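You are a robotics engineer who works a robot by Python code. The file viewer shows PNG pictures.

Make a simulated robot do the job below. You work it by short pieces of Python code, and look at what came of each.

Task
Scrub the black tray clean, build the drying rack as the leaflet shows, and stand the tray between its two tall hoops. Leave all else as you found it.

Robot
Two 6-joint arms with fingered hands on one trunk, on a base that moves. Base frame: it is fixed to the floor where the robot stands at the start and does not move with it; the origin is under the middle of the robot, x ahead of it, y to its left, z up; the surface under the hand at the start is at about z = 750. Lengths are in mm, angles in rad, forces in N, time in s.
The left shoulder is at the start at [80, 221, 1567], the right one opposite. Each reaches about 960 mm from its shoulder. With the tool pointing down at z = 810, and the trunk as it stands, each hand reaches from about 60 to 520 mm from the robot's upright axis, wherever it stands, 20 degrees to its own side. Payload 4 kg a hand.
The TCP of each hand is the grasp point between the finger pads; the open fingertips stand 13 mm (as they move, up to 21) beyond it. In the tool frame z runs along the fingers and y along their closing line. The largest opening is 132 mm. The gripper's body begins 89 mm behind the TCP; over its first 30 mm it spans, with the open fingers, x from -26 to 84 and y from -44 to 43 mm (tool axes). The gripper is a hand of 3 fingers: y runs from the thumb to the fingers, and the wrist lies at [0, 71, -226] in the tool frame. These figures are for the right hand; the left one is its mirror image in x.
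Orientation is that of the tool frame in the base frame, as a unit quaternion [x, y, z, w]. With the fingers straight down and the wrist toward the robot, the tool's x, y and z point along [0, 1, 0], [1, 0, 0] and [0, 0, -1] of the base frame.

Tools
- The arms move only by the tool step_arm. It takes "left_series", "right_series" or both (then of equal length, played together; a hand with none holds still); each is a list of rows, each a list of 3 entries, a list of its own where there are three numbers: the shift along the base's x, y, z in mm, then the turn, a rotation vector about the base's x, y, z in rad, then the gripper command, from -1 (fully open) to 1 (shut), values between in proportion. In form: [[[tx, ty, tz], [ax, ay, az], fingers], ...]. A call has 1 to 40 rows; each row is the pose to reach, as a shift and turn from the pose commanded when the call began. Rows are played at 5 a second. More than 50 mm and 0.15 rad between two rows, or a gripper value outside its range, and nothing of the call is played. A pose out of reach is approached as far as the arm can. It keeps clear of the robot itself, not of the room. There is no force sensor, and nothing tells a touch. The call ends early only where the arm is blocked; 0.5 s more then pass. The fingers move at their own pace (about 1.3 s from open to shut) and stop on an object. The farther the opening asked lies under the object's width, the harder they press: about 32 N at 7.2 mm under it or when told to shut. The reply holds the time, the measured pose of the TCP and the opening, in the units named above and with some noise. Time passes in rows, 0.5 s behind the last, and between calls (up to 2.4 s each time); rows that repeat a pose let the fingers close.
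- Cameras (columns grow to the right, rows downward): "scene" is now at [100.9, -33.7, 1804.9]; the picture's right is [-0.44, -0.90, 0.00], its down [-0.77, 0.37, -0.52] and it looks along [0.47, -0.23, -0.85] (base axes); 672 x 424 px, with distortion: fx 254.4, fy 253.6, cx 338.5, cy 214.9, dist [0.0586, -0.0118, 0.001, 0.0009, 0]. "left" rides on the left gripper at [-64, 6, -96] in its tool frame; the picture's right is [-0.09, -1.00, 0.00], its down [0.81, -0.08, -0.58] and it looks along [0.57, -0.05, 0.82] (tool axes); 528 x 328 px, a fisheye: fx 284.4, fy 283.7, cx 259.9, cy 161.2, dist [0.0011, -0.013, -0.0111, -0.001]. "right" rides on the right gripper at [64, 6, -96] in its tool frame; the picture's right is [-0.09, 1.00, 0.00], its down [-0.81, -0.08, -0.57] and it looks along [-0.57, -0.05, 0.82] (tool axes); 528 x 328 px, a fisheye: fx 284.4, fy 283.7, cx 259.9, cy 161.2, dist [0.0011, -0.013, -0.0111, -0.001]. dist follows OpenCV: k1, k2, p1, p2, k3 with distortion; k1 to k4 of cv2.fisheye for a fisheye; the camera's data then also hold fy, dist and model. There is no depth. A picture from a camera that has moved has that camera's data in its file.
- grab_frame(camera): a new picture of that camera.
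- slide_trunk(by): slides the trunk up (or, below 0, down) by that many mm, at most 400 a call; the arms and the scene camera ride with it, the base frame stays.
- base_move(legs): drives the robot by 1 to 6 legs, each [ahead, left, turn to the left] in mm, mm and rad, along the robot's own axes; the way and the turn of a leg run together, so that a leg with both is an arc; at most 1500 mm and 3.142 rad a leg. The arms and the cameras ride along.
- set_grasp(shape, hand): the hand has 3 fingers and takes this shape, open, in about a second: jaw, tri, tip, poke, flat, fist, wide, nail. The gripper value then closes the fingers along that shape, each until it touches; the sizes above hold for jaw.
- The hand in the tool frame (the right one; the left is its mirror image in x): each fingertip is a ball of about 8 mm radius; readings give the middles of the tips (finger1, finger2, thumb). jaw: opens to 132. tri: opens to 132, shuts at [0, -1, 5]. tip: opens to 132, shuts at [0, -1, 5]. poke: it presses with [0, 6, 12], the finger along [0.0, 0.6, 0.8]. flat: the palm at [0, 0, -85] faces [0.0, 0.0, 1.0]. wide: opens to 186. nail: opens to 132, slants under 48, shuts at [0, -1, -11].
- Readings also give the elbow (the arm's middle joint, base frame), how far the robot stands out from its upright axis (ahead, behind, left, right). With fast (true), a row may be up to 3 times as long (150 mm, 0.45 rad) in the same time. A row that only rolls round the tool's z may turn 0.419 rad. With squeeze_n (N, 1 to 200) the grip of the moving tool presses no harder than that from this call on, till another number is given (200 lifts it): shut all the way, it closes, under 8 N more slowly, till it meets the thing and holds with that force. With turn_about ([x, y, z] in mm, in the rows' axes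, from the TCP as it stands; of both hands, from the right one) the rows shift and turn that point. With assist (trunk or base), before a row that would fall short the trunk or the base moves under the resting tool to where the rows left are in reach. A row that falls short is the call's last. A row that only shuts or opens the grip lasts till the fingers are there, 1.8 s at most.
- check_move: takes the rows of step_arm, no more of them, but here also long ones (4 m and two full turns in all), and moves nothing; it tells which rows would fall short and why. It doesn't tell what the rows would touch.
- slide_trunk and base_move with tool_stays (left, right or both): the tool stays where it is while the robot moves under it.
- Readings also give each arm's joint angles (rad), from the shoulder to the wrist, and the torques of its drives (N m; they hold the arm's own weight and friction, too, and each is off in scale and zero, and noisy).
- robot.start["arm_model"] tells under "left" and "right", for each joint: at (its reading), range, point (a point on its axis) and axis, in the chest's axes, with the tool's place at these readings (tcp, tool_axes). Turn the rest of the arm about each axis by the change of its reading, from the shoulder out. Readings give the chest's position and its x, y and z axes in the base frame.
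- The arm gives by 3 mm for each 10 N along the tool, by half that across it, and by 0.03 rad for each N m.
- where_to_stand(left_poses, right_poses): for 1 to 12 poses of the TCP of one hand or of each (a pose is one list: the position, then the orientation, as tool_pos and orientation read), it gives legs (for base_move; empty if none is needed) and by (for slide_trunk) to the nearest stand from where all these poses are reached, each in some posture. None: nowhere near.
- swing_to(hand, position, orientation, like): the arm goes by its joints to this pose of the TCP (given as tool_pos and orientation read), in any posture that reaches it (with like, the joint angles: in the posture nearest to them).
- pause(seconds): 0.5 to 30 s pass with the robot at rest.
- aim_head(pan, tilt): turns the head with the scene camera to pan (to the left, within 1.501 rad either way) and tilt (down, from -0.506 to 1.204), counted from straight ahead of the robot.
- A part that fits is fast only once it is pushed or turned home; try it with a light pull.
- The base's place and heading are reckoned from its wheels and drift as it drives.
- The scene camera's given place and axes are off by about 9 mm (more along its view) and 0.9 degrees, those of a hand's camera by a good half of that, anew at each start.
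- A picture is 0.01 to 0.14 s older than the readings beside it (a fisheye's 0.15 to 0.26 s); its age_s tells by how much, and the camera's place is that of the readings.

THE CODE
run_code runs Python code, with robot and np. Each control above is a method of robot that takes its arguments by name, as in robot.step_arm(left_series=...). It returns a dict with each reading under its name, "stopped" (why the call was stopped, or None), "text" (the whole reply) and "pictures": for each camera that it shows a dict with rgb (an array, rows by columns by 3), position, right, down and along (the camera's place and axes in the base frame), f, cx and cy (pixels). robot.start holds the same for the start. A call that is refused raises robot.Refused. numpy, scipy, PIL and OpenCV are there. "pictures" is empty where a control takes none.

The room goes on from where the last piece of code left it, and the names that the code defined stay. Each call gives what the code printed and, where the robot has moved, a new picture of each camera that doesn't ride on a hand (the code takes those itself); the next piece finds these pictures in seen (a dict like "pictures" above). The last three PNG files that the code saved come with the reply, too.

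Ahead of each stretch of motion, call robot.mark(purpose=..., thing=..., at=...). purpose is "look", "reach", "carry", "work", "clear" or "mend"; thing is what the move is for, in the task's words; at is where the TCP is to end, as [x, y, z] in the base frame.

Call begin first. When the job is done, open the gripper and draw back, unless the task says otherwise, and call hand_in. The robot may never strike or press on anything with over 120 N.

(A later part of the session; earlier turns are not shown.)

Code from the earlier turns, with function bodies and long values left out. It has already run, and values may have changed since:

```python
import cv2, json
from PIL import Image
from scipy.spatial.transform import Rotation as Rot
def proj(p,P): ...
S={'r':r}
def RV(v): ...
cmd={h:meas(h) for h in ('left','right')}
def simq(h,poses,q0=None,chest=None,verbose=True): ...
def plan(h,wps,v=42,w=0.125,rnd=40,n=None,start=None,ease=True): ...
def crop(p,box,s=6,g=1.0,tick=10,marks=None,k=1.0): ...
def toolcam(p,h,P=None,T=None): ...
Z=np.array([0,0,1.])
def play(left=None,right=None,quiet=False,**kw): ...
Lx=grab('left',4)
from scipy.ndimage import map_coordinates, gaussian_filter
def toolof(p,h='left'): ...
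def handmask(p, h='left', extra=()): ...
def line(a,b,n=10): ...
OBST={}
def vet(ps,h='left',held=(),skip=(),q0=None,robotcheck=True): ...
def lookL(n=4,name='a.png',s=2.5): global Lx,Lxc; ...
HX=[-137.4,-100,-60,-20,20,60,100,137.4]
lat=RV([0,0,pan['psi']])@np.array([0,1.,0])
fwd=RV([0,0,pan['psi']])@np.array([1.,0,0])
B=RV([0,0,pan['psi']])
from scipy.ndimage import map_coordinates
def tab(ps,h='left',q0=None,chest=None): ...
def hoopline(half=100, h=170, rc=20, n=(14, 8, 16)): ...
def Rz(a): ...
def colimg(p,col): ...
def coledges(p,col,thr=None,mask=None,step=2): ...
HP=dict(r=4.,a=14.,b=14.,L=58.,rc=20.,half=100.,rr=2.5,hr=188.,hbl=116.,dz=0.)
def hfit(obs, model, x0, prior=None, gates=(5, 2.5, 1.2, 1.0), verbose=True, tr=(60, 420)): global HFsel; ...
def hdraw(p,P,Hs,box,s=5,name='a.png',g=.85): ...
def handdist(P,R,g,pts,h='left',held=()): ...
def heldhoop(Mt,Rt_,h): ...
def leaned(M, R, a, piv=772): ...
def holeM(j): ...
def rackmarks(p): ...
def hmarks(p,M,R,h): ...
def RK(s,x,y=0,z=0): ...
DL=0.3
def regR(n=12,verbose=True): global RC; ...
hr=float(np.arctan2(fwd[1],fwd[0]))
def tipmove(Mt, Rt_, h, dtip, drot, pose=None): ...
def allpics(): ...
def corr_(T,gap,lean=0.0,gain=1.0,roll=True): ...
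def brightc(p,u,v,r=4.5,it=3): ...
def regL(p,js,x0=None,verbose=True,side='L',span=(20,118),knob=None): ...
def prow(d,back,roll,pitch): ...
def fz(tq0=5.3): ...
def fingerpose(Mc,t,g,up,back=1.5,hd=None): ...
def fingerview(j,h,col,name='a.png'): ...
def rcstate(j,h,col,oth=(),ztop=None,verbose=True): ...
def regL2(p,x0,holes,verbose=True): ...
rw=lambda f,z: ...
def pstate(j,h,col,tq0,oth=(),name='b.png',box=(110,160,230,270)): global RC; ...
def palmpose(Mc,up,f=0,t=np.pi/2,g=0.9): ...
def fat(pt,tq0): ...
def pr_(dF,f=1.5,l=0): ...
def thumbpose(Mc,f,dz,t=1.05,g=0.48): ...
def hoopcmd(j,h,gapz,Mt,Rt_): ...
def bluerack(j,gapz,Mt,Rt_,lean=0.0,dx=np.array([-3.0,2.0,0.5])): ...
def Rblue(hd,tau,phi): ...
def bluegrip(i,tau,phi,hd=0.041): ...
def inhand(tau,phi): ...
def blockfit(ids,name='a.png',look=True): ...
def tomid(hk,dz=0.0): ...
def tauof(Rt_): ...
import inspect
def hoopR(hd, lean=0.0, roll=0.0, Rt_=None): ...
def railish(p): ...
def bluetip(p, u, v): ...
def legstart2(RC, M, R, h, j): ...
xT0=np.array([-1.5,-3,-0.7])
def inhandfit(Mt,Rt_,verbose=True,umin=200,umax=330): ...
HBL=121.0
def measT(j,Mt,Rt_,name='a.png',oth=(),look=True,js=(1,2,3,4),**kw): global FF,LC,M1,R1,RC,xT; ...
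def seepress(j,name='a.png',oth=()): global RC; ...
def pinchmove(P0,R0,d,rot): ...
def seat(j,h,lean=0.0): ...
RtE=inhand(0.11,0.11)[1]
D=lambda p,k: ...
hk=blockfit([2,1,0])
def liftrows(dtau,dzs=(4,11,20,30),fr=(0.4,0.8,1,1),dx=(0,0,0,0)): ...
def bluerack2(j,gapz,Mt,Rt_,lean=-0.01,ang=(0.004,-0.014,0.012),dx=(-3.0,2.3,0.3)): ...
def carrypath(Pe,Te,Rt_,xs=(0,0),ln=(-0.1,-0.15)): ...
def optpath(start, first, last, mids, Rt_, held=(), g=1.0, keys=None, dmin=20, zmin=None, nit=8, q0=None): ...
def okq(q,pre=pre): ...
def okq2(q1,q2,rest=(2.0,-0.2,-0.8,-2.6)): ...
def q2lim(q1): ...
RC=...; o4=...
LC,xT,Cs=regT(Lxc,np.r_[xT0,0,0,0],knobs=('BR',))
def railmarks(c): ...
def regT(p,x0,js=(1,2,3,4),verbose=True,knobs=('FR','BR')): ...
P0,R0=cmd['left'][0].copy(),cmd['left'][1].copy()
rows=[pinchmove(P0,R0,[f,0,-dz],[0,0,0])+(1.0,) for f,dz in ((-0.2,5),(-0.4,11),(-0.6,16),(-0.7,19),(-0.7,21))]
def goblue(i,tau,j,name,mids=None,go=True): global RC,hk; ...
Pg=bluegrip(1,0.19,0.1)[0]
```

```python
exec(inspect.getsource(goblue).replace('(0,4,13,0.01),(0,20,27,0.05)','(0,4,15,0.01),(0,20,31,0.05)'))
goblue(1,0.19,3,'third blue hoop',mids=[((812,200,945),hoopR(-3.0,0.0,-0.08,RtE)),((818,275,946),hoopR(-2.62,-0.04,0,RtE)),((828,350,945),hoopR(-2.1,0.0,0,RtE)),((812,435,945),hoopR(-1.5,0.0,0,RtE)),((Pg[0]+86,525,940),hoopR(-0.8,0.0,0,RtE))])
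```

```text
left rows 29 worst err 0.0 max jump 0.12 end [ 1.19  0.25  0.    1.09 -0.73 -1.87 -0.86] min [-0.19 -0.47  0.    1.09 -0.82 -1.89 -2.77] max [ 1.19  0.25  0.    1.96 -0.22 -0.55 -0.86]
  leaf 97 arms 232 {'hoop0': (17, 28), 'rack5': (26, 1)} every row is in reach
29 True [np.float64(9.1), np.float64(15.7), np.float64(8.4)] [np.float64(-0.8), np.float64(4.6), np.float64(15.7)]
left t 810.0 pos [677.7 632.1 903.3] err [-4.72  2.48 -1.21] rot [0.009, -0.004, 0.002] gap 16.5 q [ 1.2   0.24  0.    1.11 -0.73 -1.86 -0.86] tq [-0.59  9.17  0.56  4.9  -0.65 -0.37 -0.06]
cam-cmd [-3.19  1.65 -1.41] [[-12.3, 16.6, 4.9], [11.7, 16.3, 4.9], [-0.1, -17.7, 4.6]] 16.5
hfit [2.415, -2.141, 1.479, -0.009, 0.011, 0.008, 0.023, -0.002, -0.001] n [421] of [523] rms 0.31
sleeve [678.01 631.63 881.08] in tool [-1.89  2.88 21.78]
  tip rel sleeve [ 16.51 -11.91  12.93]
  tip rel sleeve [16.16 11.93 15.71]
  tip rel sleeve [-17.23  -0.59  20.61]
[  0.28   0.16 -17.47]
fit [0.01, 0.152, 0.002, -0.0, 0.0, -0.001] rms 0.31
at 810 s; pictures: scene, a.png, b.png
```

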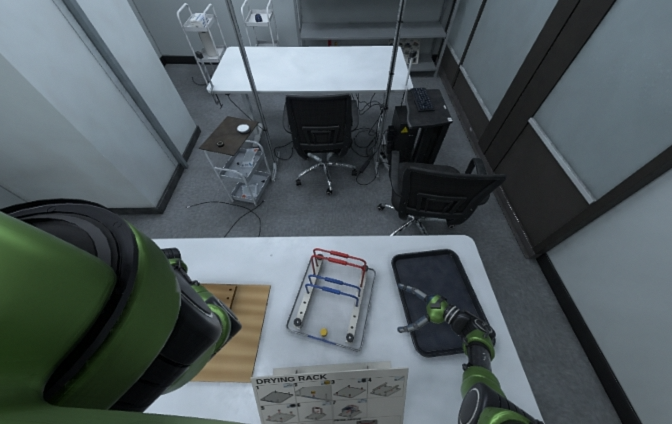

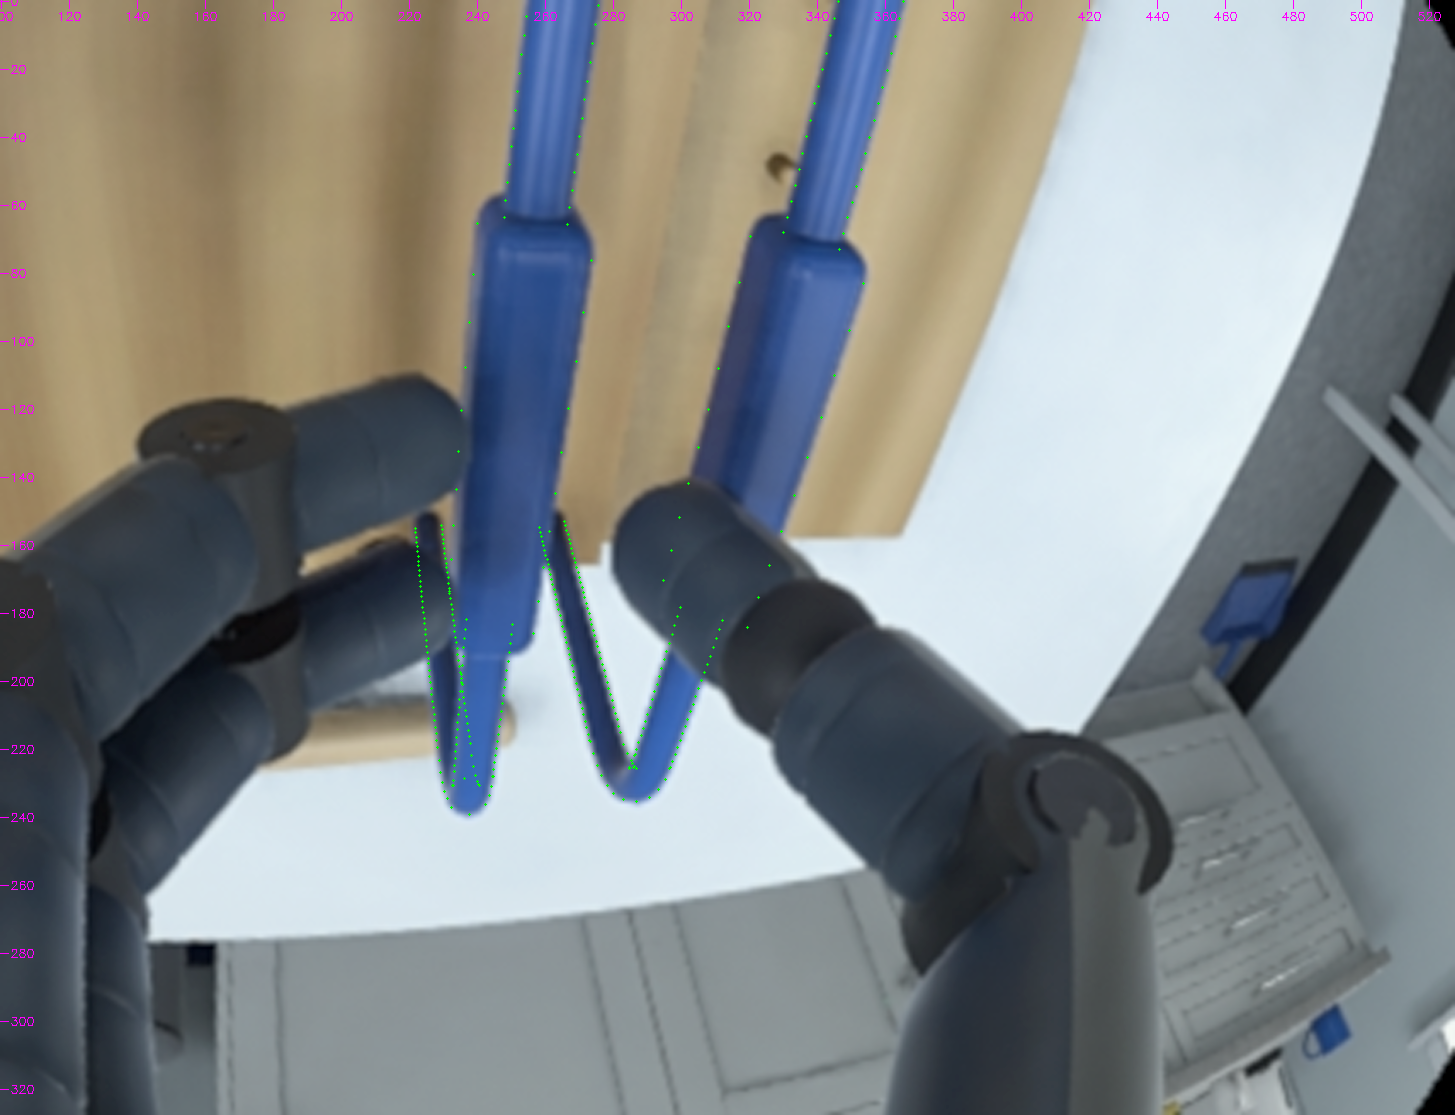

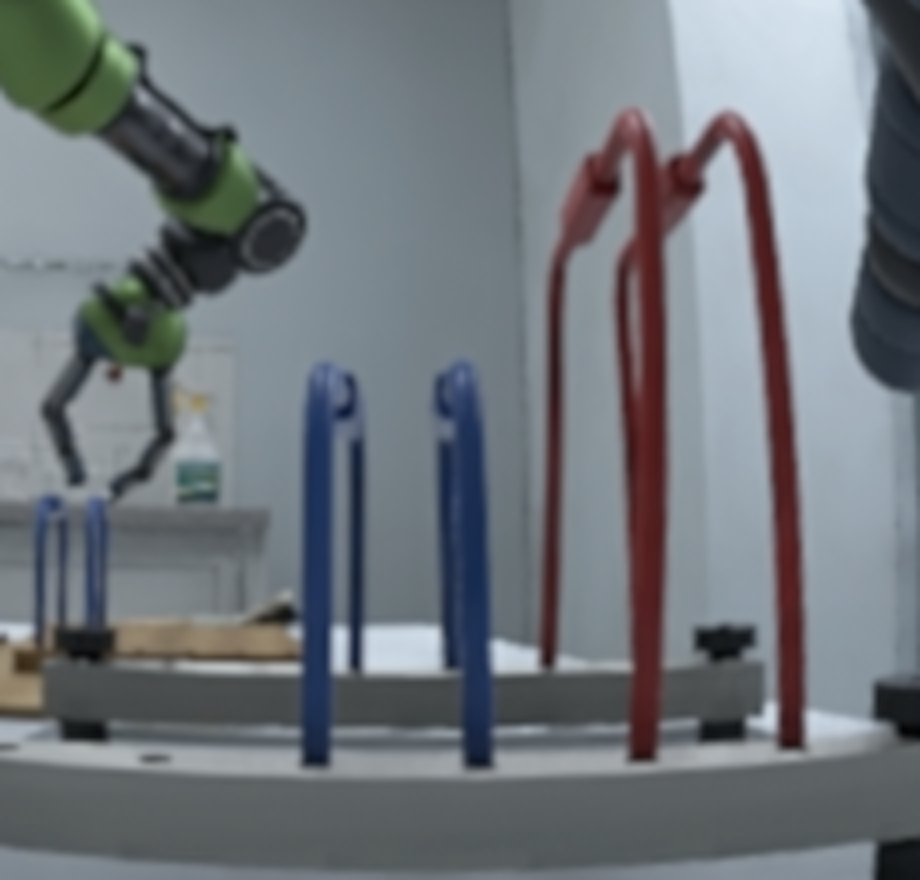

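```python
d=tomid(hk,-0.3); P=cmd['left'][0]+d+np.array([0.3,0,0]); R=cmd['left'][1]
robot.mark(purpose='reach',thing='third blue hoop',at=[float(x) for x in P])
play(left=plan('left',[(P,R)],v=9)+[(P,R,1.0)],squeeze_n=9)
hk=blockfit([1,0]); print(tomid(hk),tauof(hk[3]))
tm=tomid(hk)
if np.abs(tm).max()<2.2:
    Mt,Rt_=hk[2],hk[3]; OBST.pop('hoop1')
    rows=liftrows(0.06,dx=(0,0,0,1)); Rt_=rows[-1][1].T@cmd['left'][1]@Rt_
    robot.mark(purpose='carry',thing='third blue hoop',at=[float(x) for x in bluerack2(2,-20,Mt,Rt_)[0]])
    play(left=rows); lookL(8,None); M1,R1=inhandfit(Mt,Rt_,umax=288); print(M1,tauof(R1))
    c=toolcam(Lx,'left',np.zeros(3),np.eye(3)); hdraw(c,HP,[(M1,R1,HBL,'b')],(100,0,528,328),3,'a.png')
```

```text
left t 812.3 pos [678.8 632.3 885.1] err [-4.2   2.53 -1.64] rot [0.01, -0.005, 0.002] gap 11.4 q [ 1.2   0.26  0.    1.02 -0.72 -1.81 -0.82] tq [ 0.19  9.39  0.61  4.76 -0.79 -0.41 -0.05]
cam-cmd [-1.22  2.53 -1.21] [[-12.1, 13.1, 4.7], [11.5, 12.8, 5.2], [-0.1, -13.5, 2.9]] 11.4
hfit [2.914, -0.042, 1.438, -0.007, 0.009, 0.009, 0.049, 0.017, 0.002] n [453] of [541] rms 0.33
sleeve [680.62 633.83 881.  ] in tool [ 1.09 -0.21  4.79]
  tip rel sleeve [ 13.21 -12.84  -3.46]
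  tip rel sleeve [12.75 10.66 -1.25]
  tip rel sleeve [-12.82  -1.68   3.78]
[-0.16  1.37 -0.72] (0.157, -0.114)
left t 813.6 pos [680.7 631.8 915.4] err [-3.06  2.04 -1.38] rot [0.009, 0.001, 0.002] gap 10.4 q [ 1.22  0.2   0.    1.22 -0.71 -1.86 -0.9 ] tq [-0.21  8.9   0.58  5.07 -0.78 -0.33 -0.07]
cam-cmd [-1.94  1.6  -1.67] [[-12.1, 13.1, 4.7], [11.5, 12.8, 5.2], [-0.2, -13.2, 4.0]] 10.4
hfit [0.11, -0.131, 0.268, 0.004, -0.001, 0.003, 0.078] n [206] of [261] rms 0.4
[ 1.2  -0.34  5.06] (0.097, -0.109)
at 814 s; pictures: scene, a.png
```

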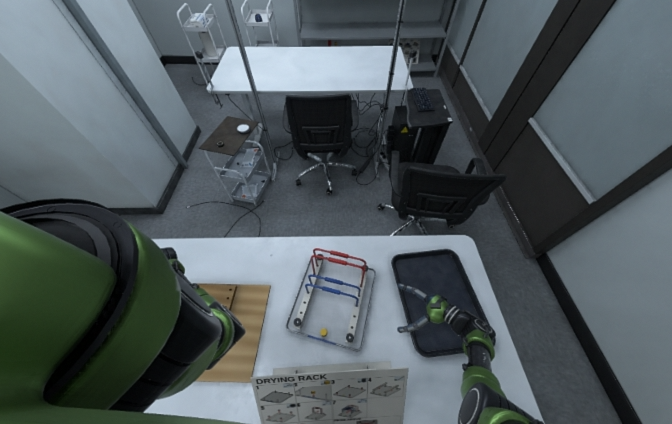

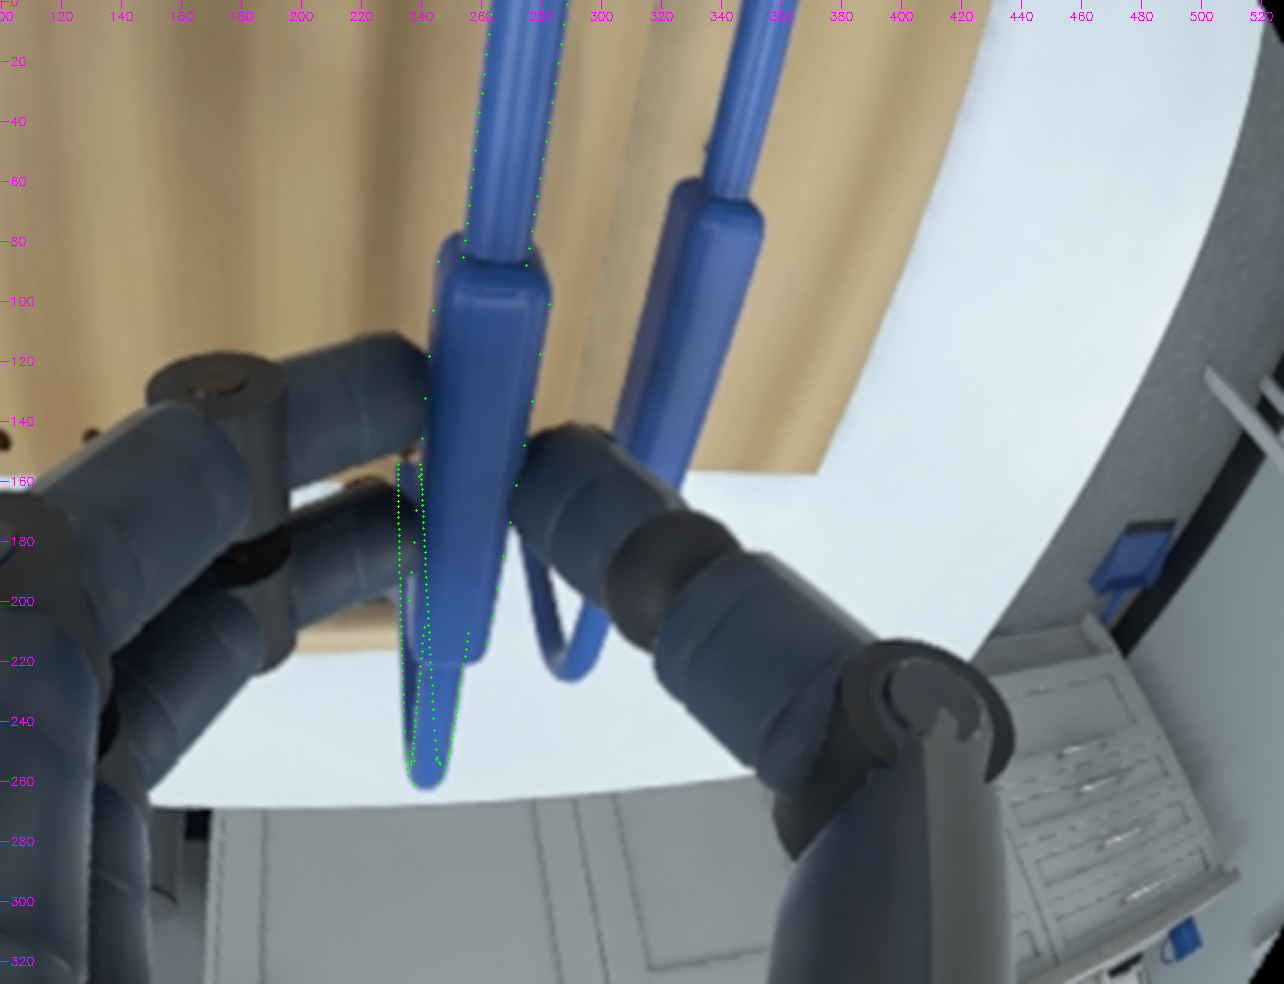

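```python
Mt,Rt_=M1.copy(),R1.copy(); held=heldhoop(Mt,Rt_,HBL)
RtS=Rt_@RV([0,-0.025,0])   # allow for the small swing seen on the last carry
print(tauof(RtS))
Pe,Te=bluerack2(2,9,Mt,RtS,dx=(-2.0,2.0,0.0)); P0,R0=cmd['left']
wps,mm=optpath((P0,R0),[(P0+[32,-42,12],Rz(-0.1)@R0),((770,510,942),hoopR(-0.8,0.05,0,Rt_))],[(Pe-fwd*6+Z*14+lat*28,RV(fwd*0.04)@Te),(Pe,Te)],[(795,440,950,-1.5,-0.05,0),(790,365,952,-2.15,-.15,-.1),(755,285,952,-2.8,-.15,-.15)],Rt_,held,zmin=827,dmin=22,keys=['rack3','rack4','rack5','postFL','hoop0'])
ps=plan('left',wps,v=42,w=0.135,rnd=40)
tab(ps[10:],q0=simq('left',ps[:10])[-1]); ok=vet(ps,'left',held); d4=min(handdist(*p,OBST['rack3'],'left',held)-4 for p in ps); print(ok,d4)
```

```text
(0.122, -0.11)
opt 14.7 99 s
[[791.07 440.44 956.38  -1.49  -0.06  -0.02]
 [788.82 374.27 963.99  -2.14  -0.18  -0.14]
 [770.98 290.71 973.35  -2.75  -0.25  -0.19]]
left rows 10 worst err 0.0 max jump 0.09 end [ 0.7  -0.2   0.    1.78 -0.78 -1.48 -1.54] min [ 0.7  -0.2   0.    1.27 -0.83 -1.91 -1.54] max [ 1.15  0.17  0.    1.78 -0.7  -1.48 -0.91]
1 [785 457 953] 0.26 [ 0.68 -0.23  1.82 -0.75 -1.41 -1.64] 104
2 [788 444 955] 0.13 [ 0.66 -0.26  1.85 -0.71 -1.35 -1.74] 104
3 [790 430 957] -0.0 [ 0.64 -0.29  1.88 -0.67 -1.3  -1.85] 106
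4 [790 417 959] -0.14 [ 0.63 -0.3   1.91 -0.62 -1.26 -1.96] 107
5 [790 403 961] -0.27 [ 0.6  -0.32  1.93 -0.58 -1.23 -2.08] 109
6 [789 390 962] -0.4 [ 0.58 -0.33  1.95 -0.53 -1.21 -2.2 ] 110
7 [787 375 964] -0.53 [ 0.55 -0.34  1.96 -0.48 -1.19 -2.31] 112
8 [785 358 966] -0.66 [ 0.51 -0.36  1.99 -0.43 -1.17 -2.41] 114
9 [782 341 968] -0.79 [ 0.46 -0.38  2.01 -0.39 -1.16 -2.51] 117
10 [778 323 970] -0.92 [ 0.4  -0.4   2.03 -0.35 -1.15 -2.59] 120
11 [774 303 971] -1.06 [ 0.34 -0.43  2.05 -0.31 -1.13 -2.67] 124
12 [772 280 970] -1.19 [ 0.26 -0.46  2.07 -0.28 -1.09 -2.72] 128
13 [770 254 968] -1.32 [ 0.18 -0.49  2.08 -0.25 -1.   -2.74] 134
14 [769 227 963] -1.44 [ 0.09 -0.53  2.07 -0.24 -0.9  -2.75] 139
15 [769 199 959] -1.56 [-0.01 -0.56  2.06 -0.23 -0.79 -2.74] 138
16 [768 170 954] 4.61 [-0.1  -0.57  2.04 -0.24 -0.68 -2.73] 132
17 [768 141 945] 4.55 [-0.21 -0.56  1.99 -0.29 -0.61 -2.65] 121
18 [768 127 938] 4.55 [-0.25 -0.54  1.96 -0.33 -0.61 -2.57] 116
left rows 28 worst err 0.0 max jump 0.12 end [-0.25 -0.54  0.    1.96 -0.33 -0.61 -2.57] min [-0.25 -0.57  0.    1.27 -0.83 -1.91 -2.75] max [ 1.15  0.17  0.    2.08 -0.23 -0.61 -0.91]
  leaf 104 arms 256 {'railL': (6, 27), 'railR': (6, 27), 'rack3': (17, 20)} every row is in reach
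True 17.485972335288057
at 814 s; pictures: scene
```

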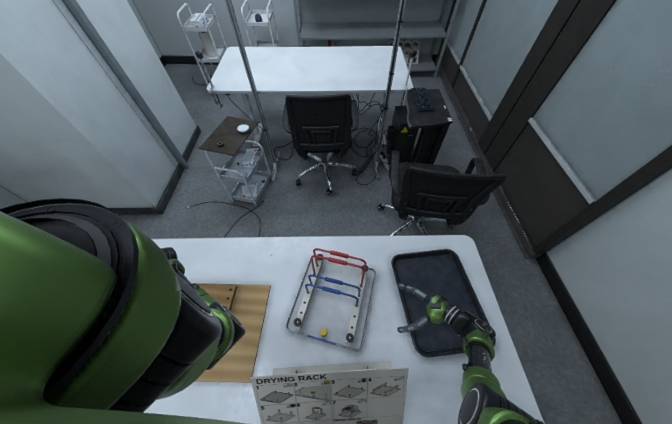

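```python
robot.mark(purpose='carry',thing='third blue hoop',at=[float(x) for x in Pe]); play(left=ps)
lookL(8,'c.png',2.4); RC=regR(12); o3=leaned(holeM(3)+Z*(HBL-20),Rz(hr),0.0,795)+(HBL,)
Image.fromarray(np.ascontiguousarray(crop(RC,(150,20,350,220),5,.85,0)[::-1,::-1])).save('b.png')
T_=measT(2,Mt,RtS,look=False,oth=[o3],umax=290)
```

```text
left t 819.9 pos [764.6 127.5 939.9] err [-3.6   0.17  1.4 ] rot [-0.006, 0.009, 0.001] gap 9.8 q [-0.24 -0.56  0.    1.97 -0.3  -0.61 -2.59] tq [-0.44 -0.27  0.56  5.83 -0.24  0.5  -0.04]
cam-cmd [-1.64  1.42  0.69] [[-11.6, 12.8, 6.3], [11.5, 12.8, 5.2], [-0.2, -13.2, 4.0]] 9.8
fit [-0.003, -0.034, -0.02, -0.001, -0.0, -0.001] rms 0.29
hfit [4.221, -0.315, 9.514, 0.083, -0.069, -0.003, 0.609] n [192] of [229] rms 0.6
fit [-1.791, -3.254, -1.548, 0.0, 0.001, -0.004] rms 0.19
points ['BR'] res [0.06, -0.27] edges [6, 11, 14, 9, 6]
left cam: tips {'L': array([-12.3 , -16.74,  -8.63]), 'R': array([-11.22, -16.25,   8.38])} in hand [ 5.42 -0.66 14.57] (0.192, -0.026) ang [-0.0853, 0.0535, 0.0031]
hfit [-5.54, -10.292, 5.916, 0.072, -0.173, -0.026, -0.565] n [348] of [359] rms 0.38
TIPS {'L': array([  6.92, -17.55,   3.66]), 'R': array([  9.63, -17.75,   6.38])} roll,lean,yaw [-0.0132, -0.0709, 0.0125]
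at 820 s; pictures: scene, c.png, b.png, a.png
```

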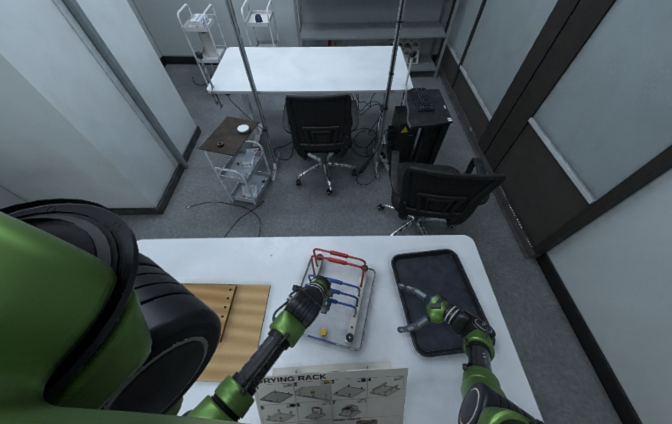

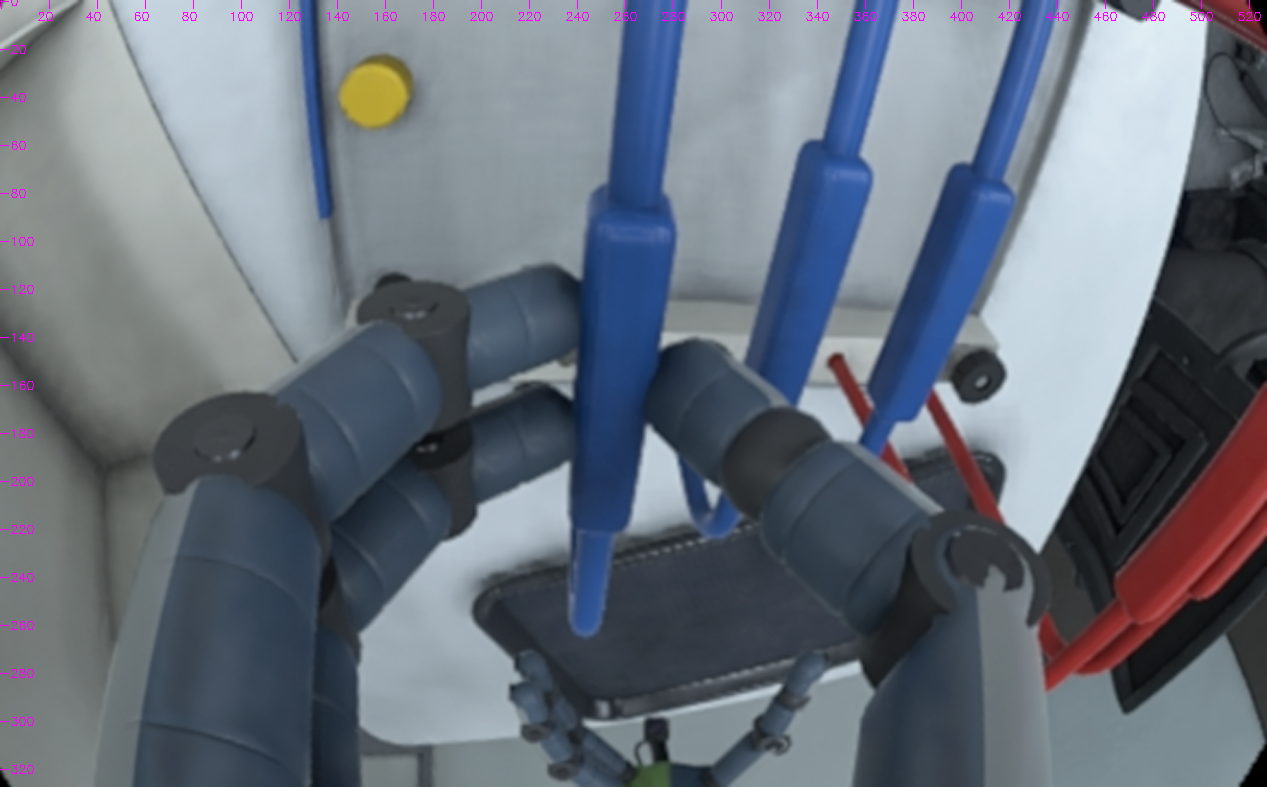

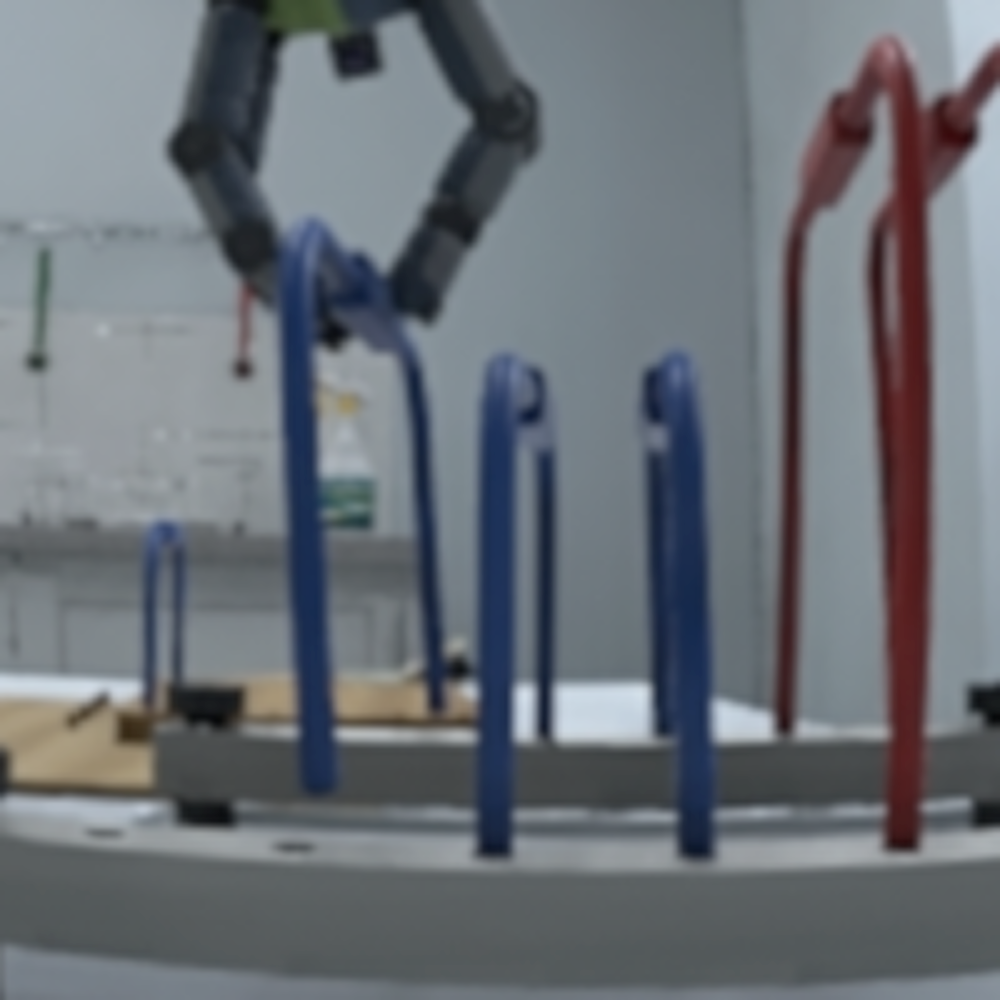

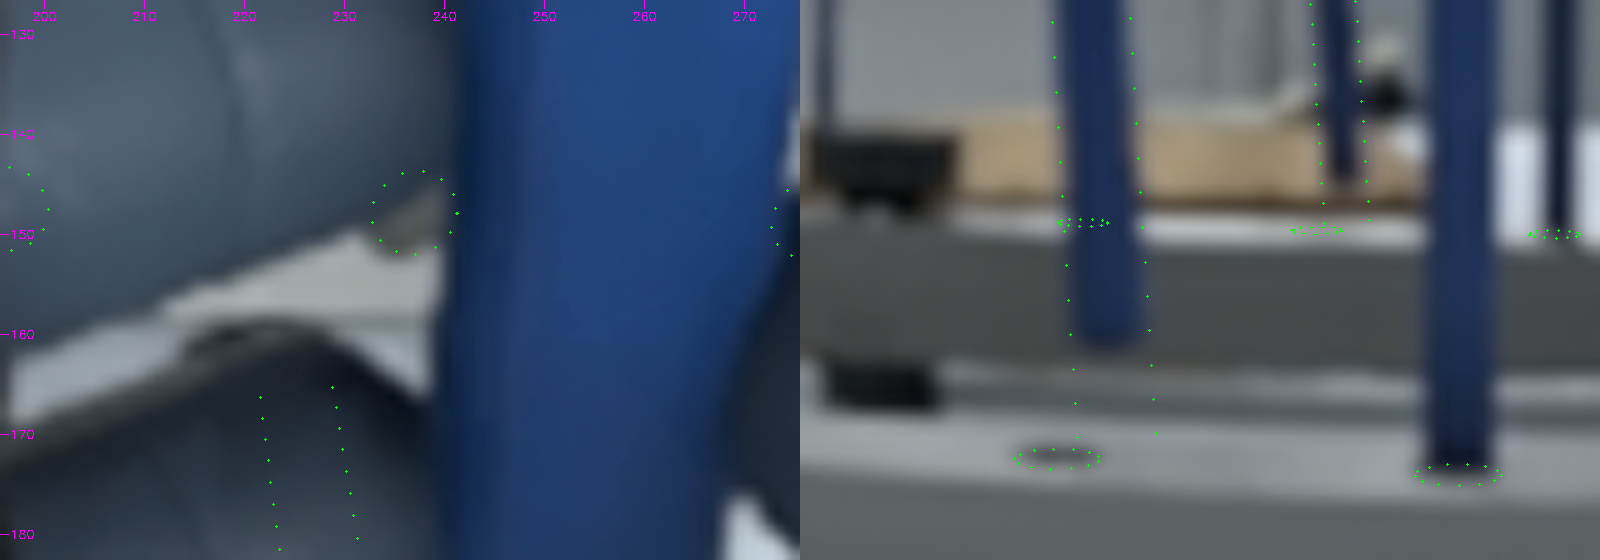

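```python
def measT(j,Mt,Rt_,name='a.png',oth=(),look=True,js=(1,2,3,4),umin=200,umax=290):
    global RC,LC,xT,FF,M1,R1
    if look: lookL(8,None); RC=regR(12,verbose=False)
    LC,xT,Cs=regT(Lxc,np.r_[xT0,0,0,0],js); Pt,Tt=toolof(LC); F=Rz(np.pi); Qb=RV(B@np.array([0,0.014,-0.0105]))
    tipsof=lambda M,R:{s:B.T@(M+R@np.array([0,100*sg,-HBL])-RK(s,HX[j]+(DL if s=='L' else 0))) for s,sg in (('L',1),('R',-1))}
    angof=lambda R:Rot.from_matrix(Rz(hr).T@R).as_rotvec()
    M1,R1=Mt,Rt_; c=toolcam(Lx,'left',np.zeros(3),np.eye(3)); eL=coledges(c,'b',mask=handmask(Lx)); eL=eL[(eL[:,0]>umin)&(eL[:,0]<umax)]
    Mb,Rb=Pt+Tt@M1,Tt@R1@F; TL=tipsof(Mb,Rb)
    best=(-1,); cb=np.clip(gaussian_filter(colimg(RC,'b'),0.7)-0.06,0,.25); Lg=np.vstack([line(np.array([0,100*s,-HBL+3.]),np.array([0,100*s,-30.]),25) for s in (1,-1)])
    for df in np.arange(-4,4.1,1):
        for a in np.arange(-0.13,0.131,0.005):
            Rn=RV(lat*a)@Qb@Rb; uv=proj(RC,Mb+fwd*df+Lg@Rn.T); v=map_coordinates(cb,[uv[:,1],uv[:,0]],order=1).sum()
            if v>best[0]: best=(v,Mb+fwd*df,Rn)
    M,R=best[1:]
    for it in range(2):
        M0,R0=M,R; e=coledges(RC,'b',thr=0.1,step=1); C=np.vstack([M0+c_@R0.T for c_ in hoopline(100,HBL,HP['rc'],(60,12,20)).values()]); uv=proj(RC,C); e=e[np.linalg.norm(e[:,None]-uv[None],axis=2).min(1)<10]
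        m=lambda x:(HP,[(M0+B@x[:3],R0@RV(x[3:6]),(HBL,x[6]),'A')]+[(o[0],o[1],(o[2],x[6]),'A') for o in oth])
        def pr(x):
            t=tipsof(*m(x)[1][0][:2])['R']-TL['R']; return np.r_[(t[1]*0.8-t[2]*0.6)*12,(t[1]*0.6+t[2]*0.8)*0.5,x[3:6]*3,(x[6]+.3)*2]
        x=hfit([(RC,e,'A')],m,np.r_[np.zeros(6),-.3],prior=pr,gates=(4,2,1.2,1.0),tr=(150,560),verbose=it); M,R=m(x)[1][0][:2]
        if it: break
        R1=Tt.T@Qb.T@R@F.T
        x=hfit([(c,eL,'b')],lambda x:(HP,[(Mt+x[:3],R1@RV(x[3:6]),(HBL,x[6]),'b')]),np.r_[np.zeros(6),.13],prior=lambda x:np.r_[x[:3]*.2,x[3:6]*np.array([400,100,10]),(x[6]-.13)*10],gates=(6,3,1.5,1.0))
        M1,R1=Mt+x[:3],R1@RV(x[3:6]); Mb,Rb=Pt+Tt@M1,Tt@R1@F; TL=tipsof(Mb,Rb); print('left cam: tips',TL,'in hand',M1,tauof(R1),'ang',np.round(angof(Rb),4).tolist())
    T=tipsof(M,R); FF=(M,R); print('TIPS',T,'roll,lean,yaw',np.round(angof(R),4).tolist())
    u,v=proj(LC,RK('R',HX[j]))[0]; a=crop(LC,(u-40,v-20,u+40,v+36),10,.85,10,hmarks(LC,Mb,Rb,HBL)+rackmarks(LC))
    u=proj(RC,np.array([RK('L',HX[j]),RK('R',HX[j])]))[:,0].mean(); b=crop(RC,(u-40,40,u+40,96),10,.85,0,hmarks(RC,M,R,HBL)+rackmarks(RC))[::-1,::-1]
    if name: Image.fromarray(np.hstack([cv2.resize(a,(800,560)),cv2.resize(np.ascontiguousarray(b),(800,560))])).save(name)
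    return T
T_=measT(2,Mt,Rt_,look=False,oth=[o3])
hdraw(LC,HP,[(toolof(LC)[0]+toolof(LC)[1]@M1,toolof(LC)[1]@R1,HBL,'b')],(200,0,320,280),5,'b.png')
```

```text
fit [-1.791, -3.254, -1.548, 0.0, 0.001, -0.004] rms 0.19
points ['BR'] res [0.06, -0.27] edges [6, 11, 14, 9, 6]
hfit [0.04, 0.009, 0.232, 0.0, -0.001, 0.005, 0.156] n [211] of [229] rms 0.34
left cam: tips {'L': array([ 1.36, -3.31,  6.26]), 'R': array([ 5.36, -3.47, 10.48])} in hand [ 1.24 -0.33  5.29] (0.051, -0.09) ang [-0.0203, -0.0864, 0.0194]
hfit [0.411, -2.289, -0.621, -0.01, -0.002, 0.001, -0.361] n [418] of [431] rms 0.38
TIPS {'L': array([ 5.09, -2.55,  5.51]), 'R': array([ 6.1 , -2.69, 11.51])} roll,lean,yaw [-0.0299, -0.0755, 0.0047]
at 820 s; pictures: a.png, b.png
```

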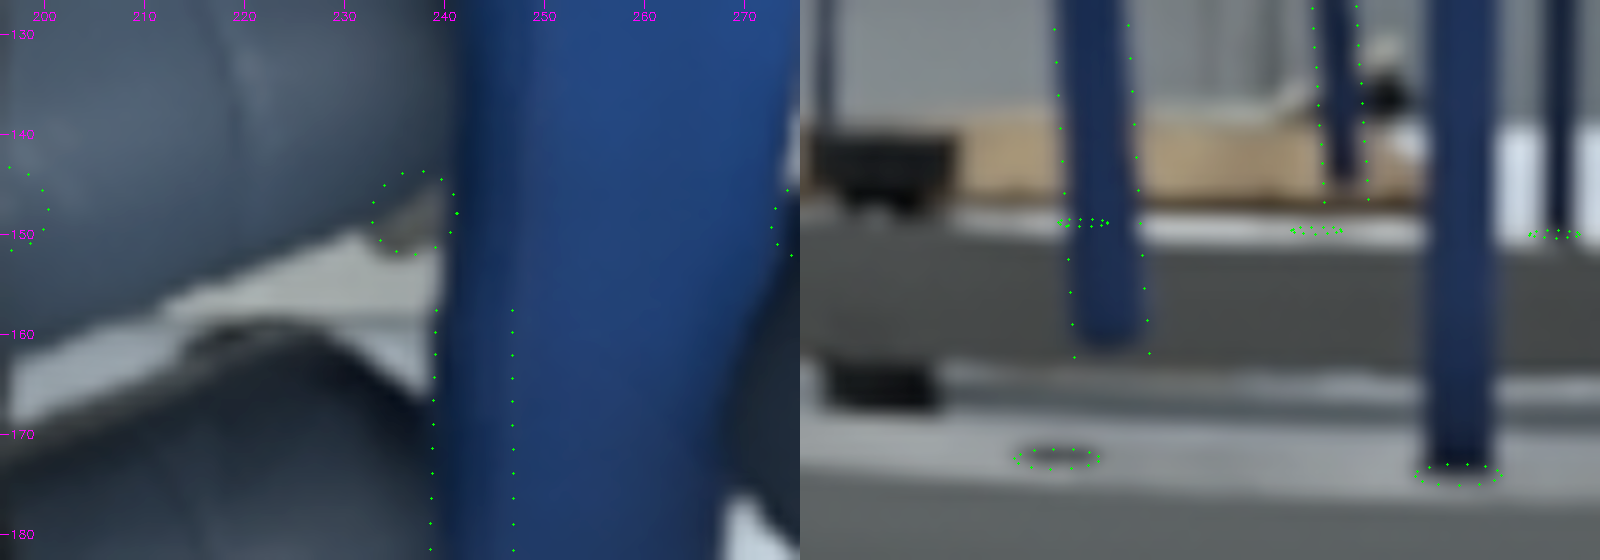

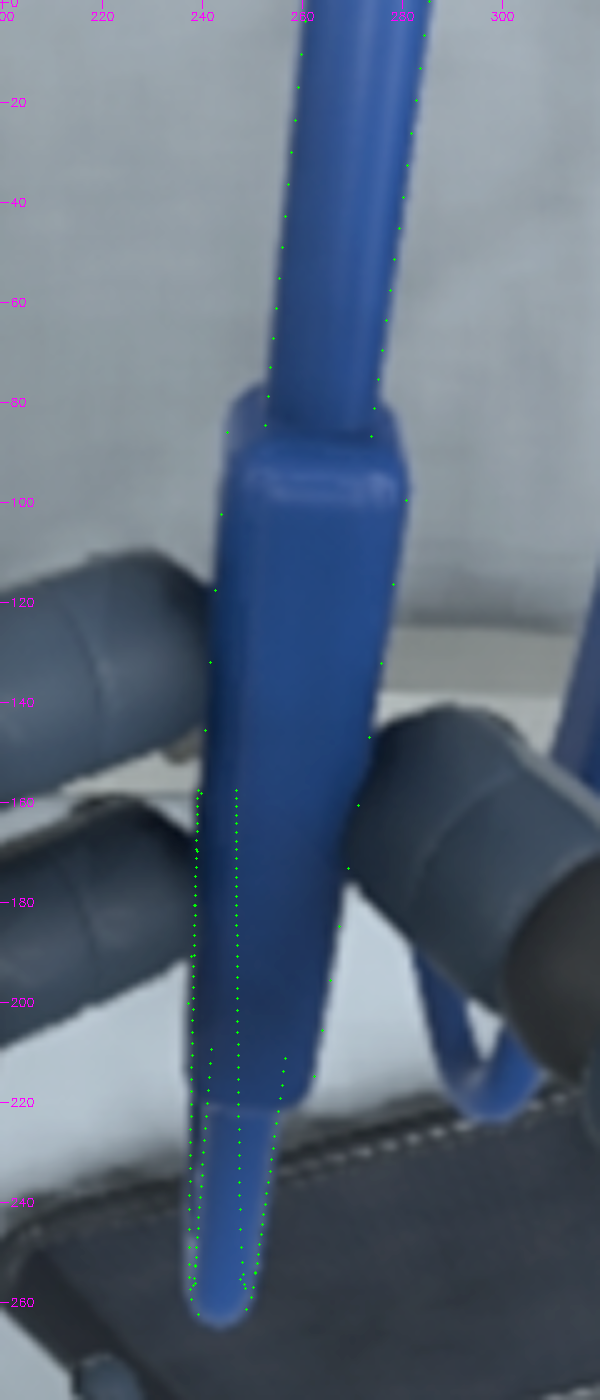

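```python
Mt,Rt_=M1.copy(),R1.copy()
def tipheights(RC,M,R,j):
    # height of each leg's end over its rail, from the brightness step along the leg in the side view
    out={}; g=RC['rgb'].astype(float)
    for s,sg in (('L',1),('R',-1)):
        ts=np.arange(-5,5.01,.1); X=M+np.c_[np.zeros(len(ts)),np.full(len(ts),100*sg),-HBL+ts]@R.T; G=0
        for o in (-1,0,1):
            uv=proj(RC,X+fwd*o-lat*2.4)
            for ch in range(3): G=G+np.gradient(map_coordinates(gaussian_filter(g[...,ch],.5),[uv[:,1],uv[:,0]],order=3))**2
        out[s]=round(float(X[G.argmax(),2]-803.7),1)
    return out
print(tipheights(RC,*FF,2))
P,R=tipmove(Mt,Rt_,HBL,[-6.5,2.0,-6.0],[0.019,0.068,-0.005])
robot.mark(purpose='carry',thing='third blue hoop',at=[float(x) for x in P])
play(left=plan('left',[(P,R)],v=5,w=0.028))
T_=measT(2,Mt,Rt_,oth=[o3]); print(tipheights(RC,*FF,2))
```

```text
{'L': 2.9, 'R': 10.8}
left t 821.1 pos [766.1 129.3 932.5] err [-4.07  2.71 -0.61] rot [-0.007, 0.006, 0.006] gap 9.8 q [-0.24 -0.52  0.    1.95 -0.26 -0.69 -2.64] tq [-0.48  0.27  0.59  5.71 -0.07  0.5  -0.07]
cam-cmd [-2.72  1.2  -0.64] [[-11.6, 12.8, 6.3], [11.5, 12.8, 5.2], [-0.2, -13.2, 4.0]] 9.8
fit [-0.753, -3.451, -0.468, -0.002, -0.003, -0.005] rms 0.21
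points ['BR'] res [0.14, -0.18] edges [11, 17, 10, 6]
hfit [0.132, 0.04, -0.044, 0.0, -0.003, 0.002, 0.162] n [214] of [227] rms 0.32
left cam: tips {'L': array([-3.78, -1.94,  2.3 ]), 'R': array([ 0.14, -2.15,  2.54])} in hand [ 1.37 -0.29  5.25] (0.05, -0.091) ang [-0.0009, -0.0271, 0.0181]
hfit [-0.051, 0.184, 0.159, -0.0, -0.0, -0.0, -0.398] n [375] of [399] rms 0.45
TIPS {'L': array([-0.63, -1.86,  2.39]), 'R': array([ 0.86, -2.1 ,  2.61])} roll,lean,yaw [-0.001, -0.0163, 0.006]
{'L': 3.1, 'R': 4.8}
at 821 s; pictures: scene, a.png
```

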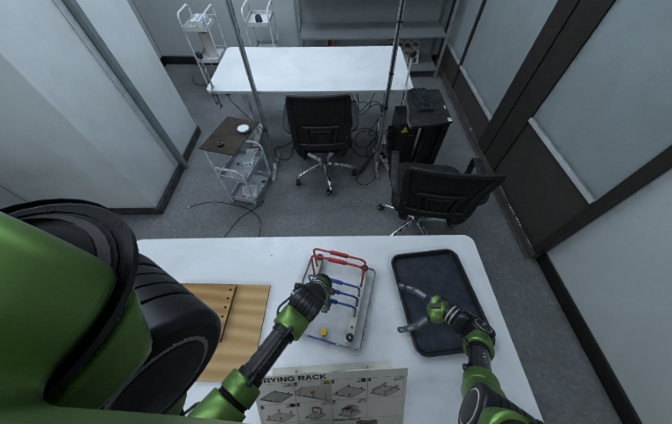

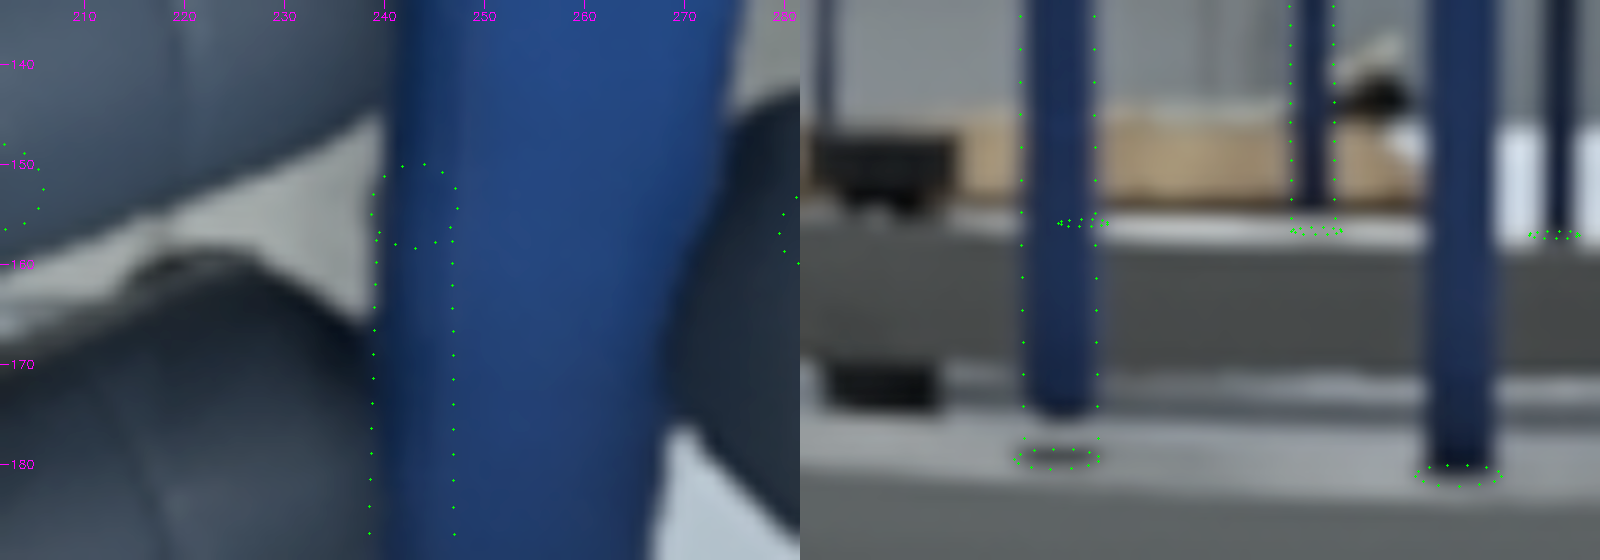

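```python
rows=[tipmove(Mt,Rt_,HBL,d,[0.003,0,-0.006])+(1.0,) for d in ([-0.1,0.3,-1.0],[-0.2,0.3,-2.4],[-0.2,0.3,-4.7],[-0.2,0.3,-7.0])]
robot.mark(purpose='work',thing='third blue hoop',at=[float(x) for x in rows[-1][0]-Z*17])
play(left=rows); seepress(2)
```

```text
left t 822.2 pos [766.5 128.  926.7] err [-3.46  1.43  0.59] rot [-0.01, 0.006, 0.002] gap 9.1 q [-0.23 -0.51  0.    1.93 -0.25 -0.67 -2.66] tq [ 0.14  0.32  0.53  5.48 -0.2   0.64 -0.04]
cam-cmd [-2.89  0.35  0.16] [[-11.6, 12.0, 4.6], [11.8, 11.2, 3.8], [0.4, -11.1, 2.7]] 9.1
F 0.3
at 825 s; pictures: scene, a.png
```

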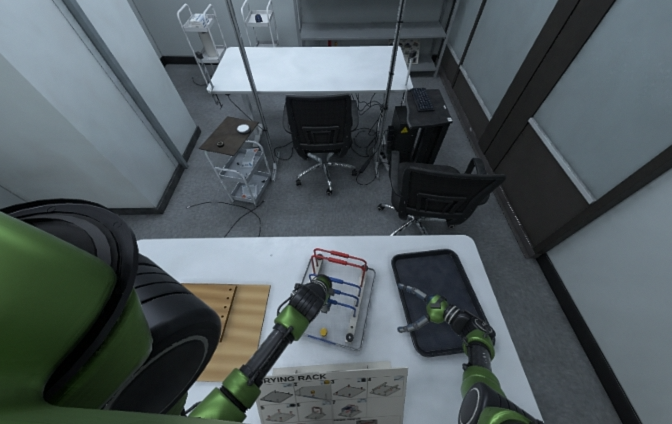

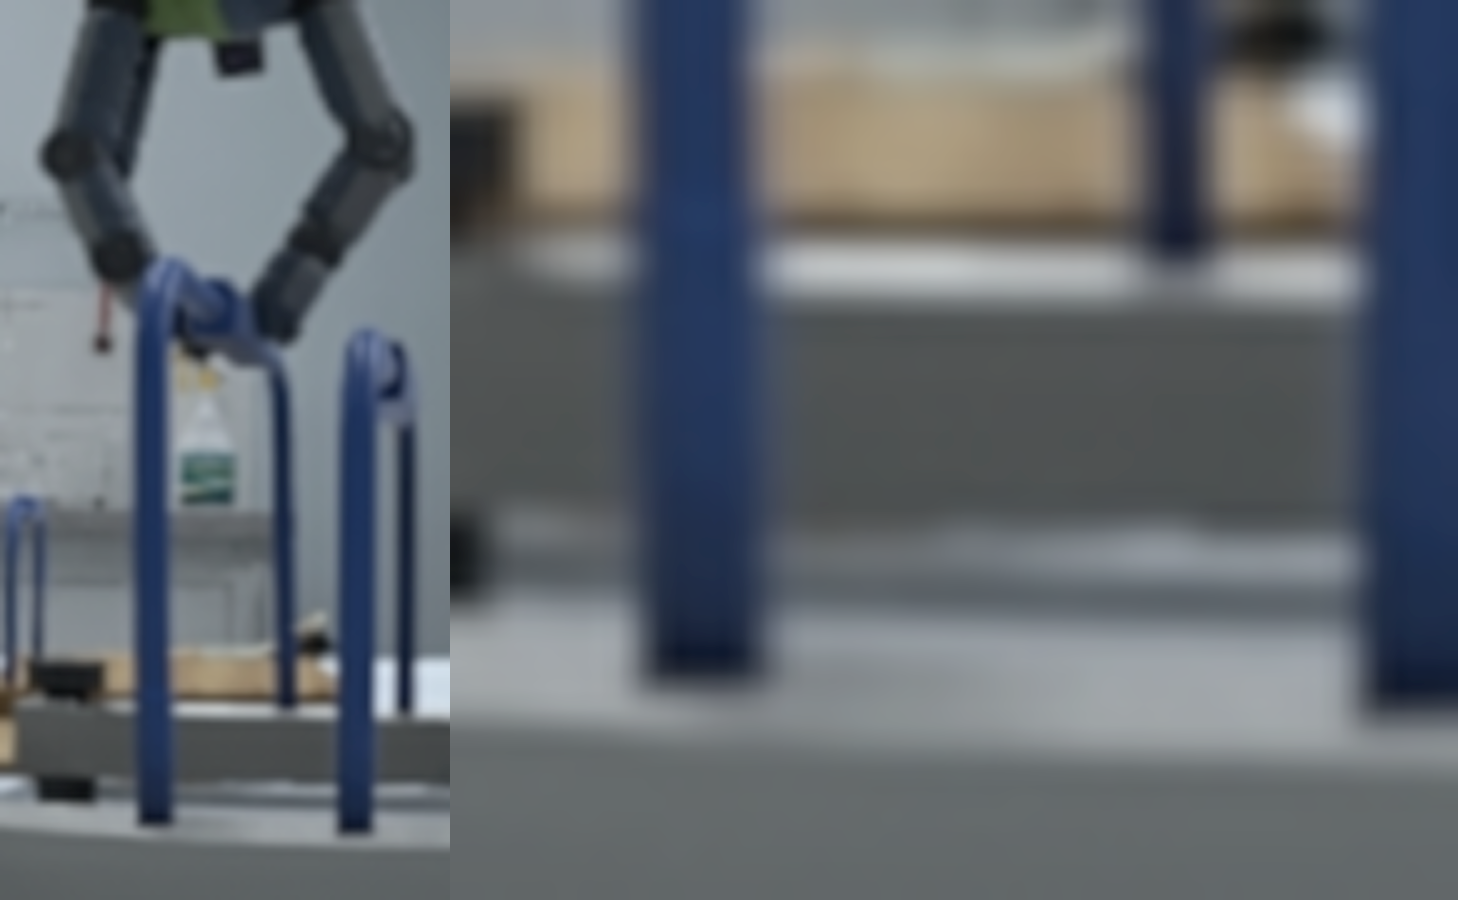

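```python
T_=measT(2,M1,R1,oth=[o3]); print(S['r']['left_fingertips'])
Image.fromarray(crop(Lx,(140,40,380,290),4,.85,20)).save('b.png')
M_,R_=rcstate(2,HBL,'b',oth=[o3],ztop=921)
```

```text
cam-cmd [-2.89  0.35  0.2 ] [[-11.6, 12.0, 4.6], [11.8, 11.2, 3.8], [0.4, -11.1, 2.7]] 9.1
fit [-1.131, -2.531, -1.637, 0.002, -0.002, -0.003] rms 0.22
points ['BR'] res [0.01, -0.22] edges [3, 15, 11, 13]
hfit [0.096, -0.336, 0.425, 0.0, -0.0, 0.001, 0.139] n [203] of [209] rms 0.31
left cam: tips {'L': array([-1.77, -1.77, -5.56]), 'R': array([ 0.31, -2.  , -5.47])} in hand [ 1.47 -0.63  5.67] (0.033, -0.09) ang [-0.0003, -0.0393, 0.0089]
hfit [0.024, -0.158, 0.039, 0.001, 0.0, 0.0, -0.497] n [386] of [404] rms 0.42
TIPS {'L': array([ 0.81, -0.91, -4.06]), 'R': array([ 0.62, -1.14, -4.32])} roll,lean,yaw [0.0013, -0.0252, -0.0024]
[[-11.6, 12.0, 4.6], [11.8, 11.2, 3.8], [0.4, -11.1, 2.7]]
RC: bar z 920.71 depth 3.99 top fwd,lat [-2.4 -0. ] roll,lean,yaw [0.0, -0.0254, -0.003]
at 830 s; pictures: a.png, b.png
```

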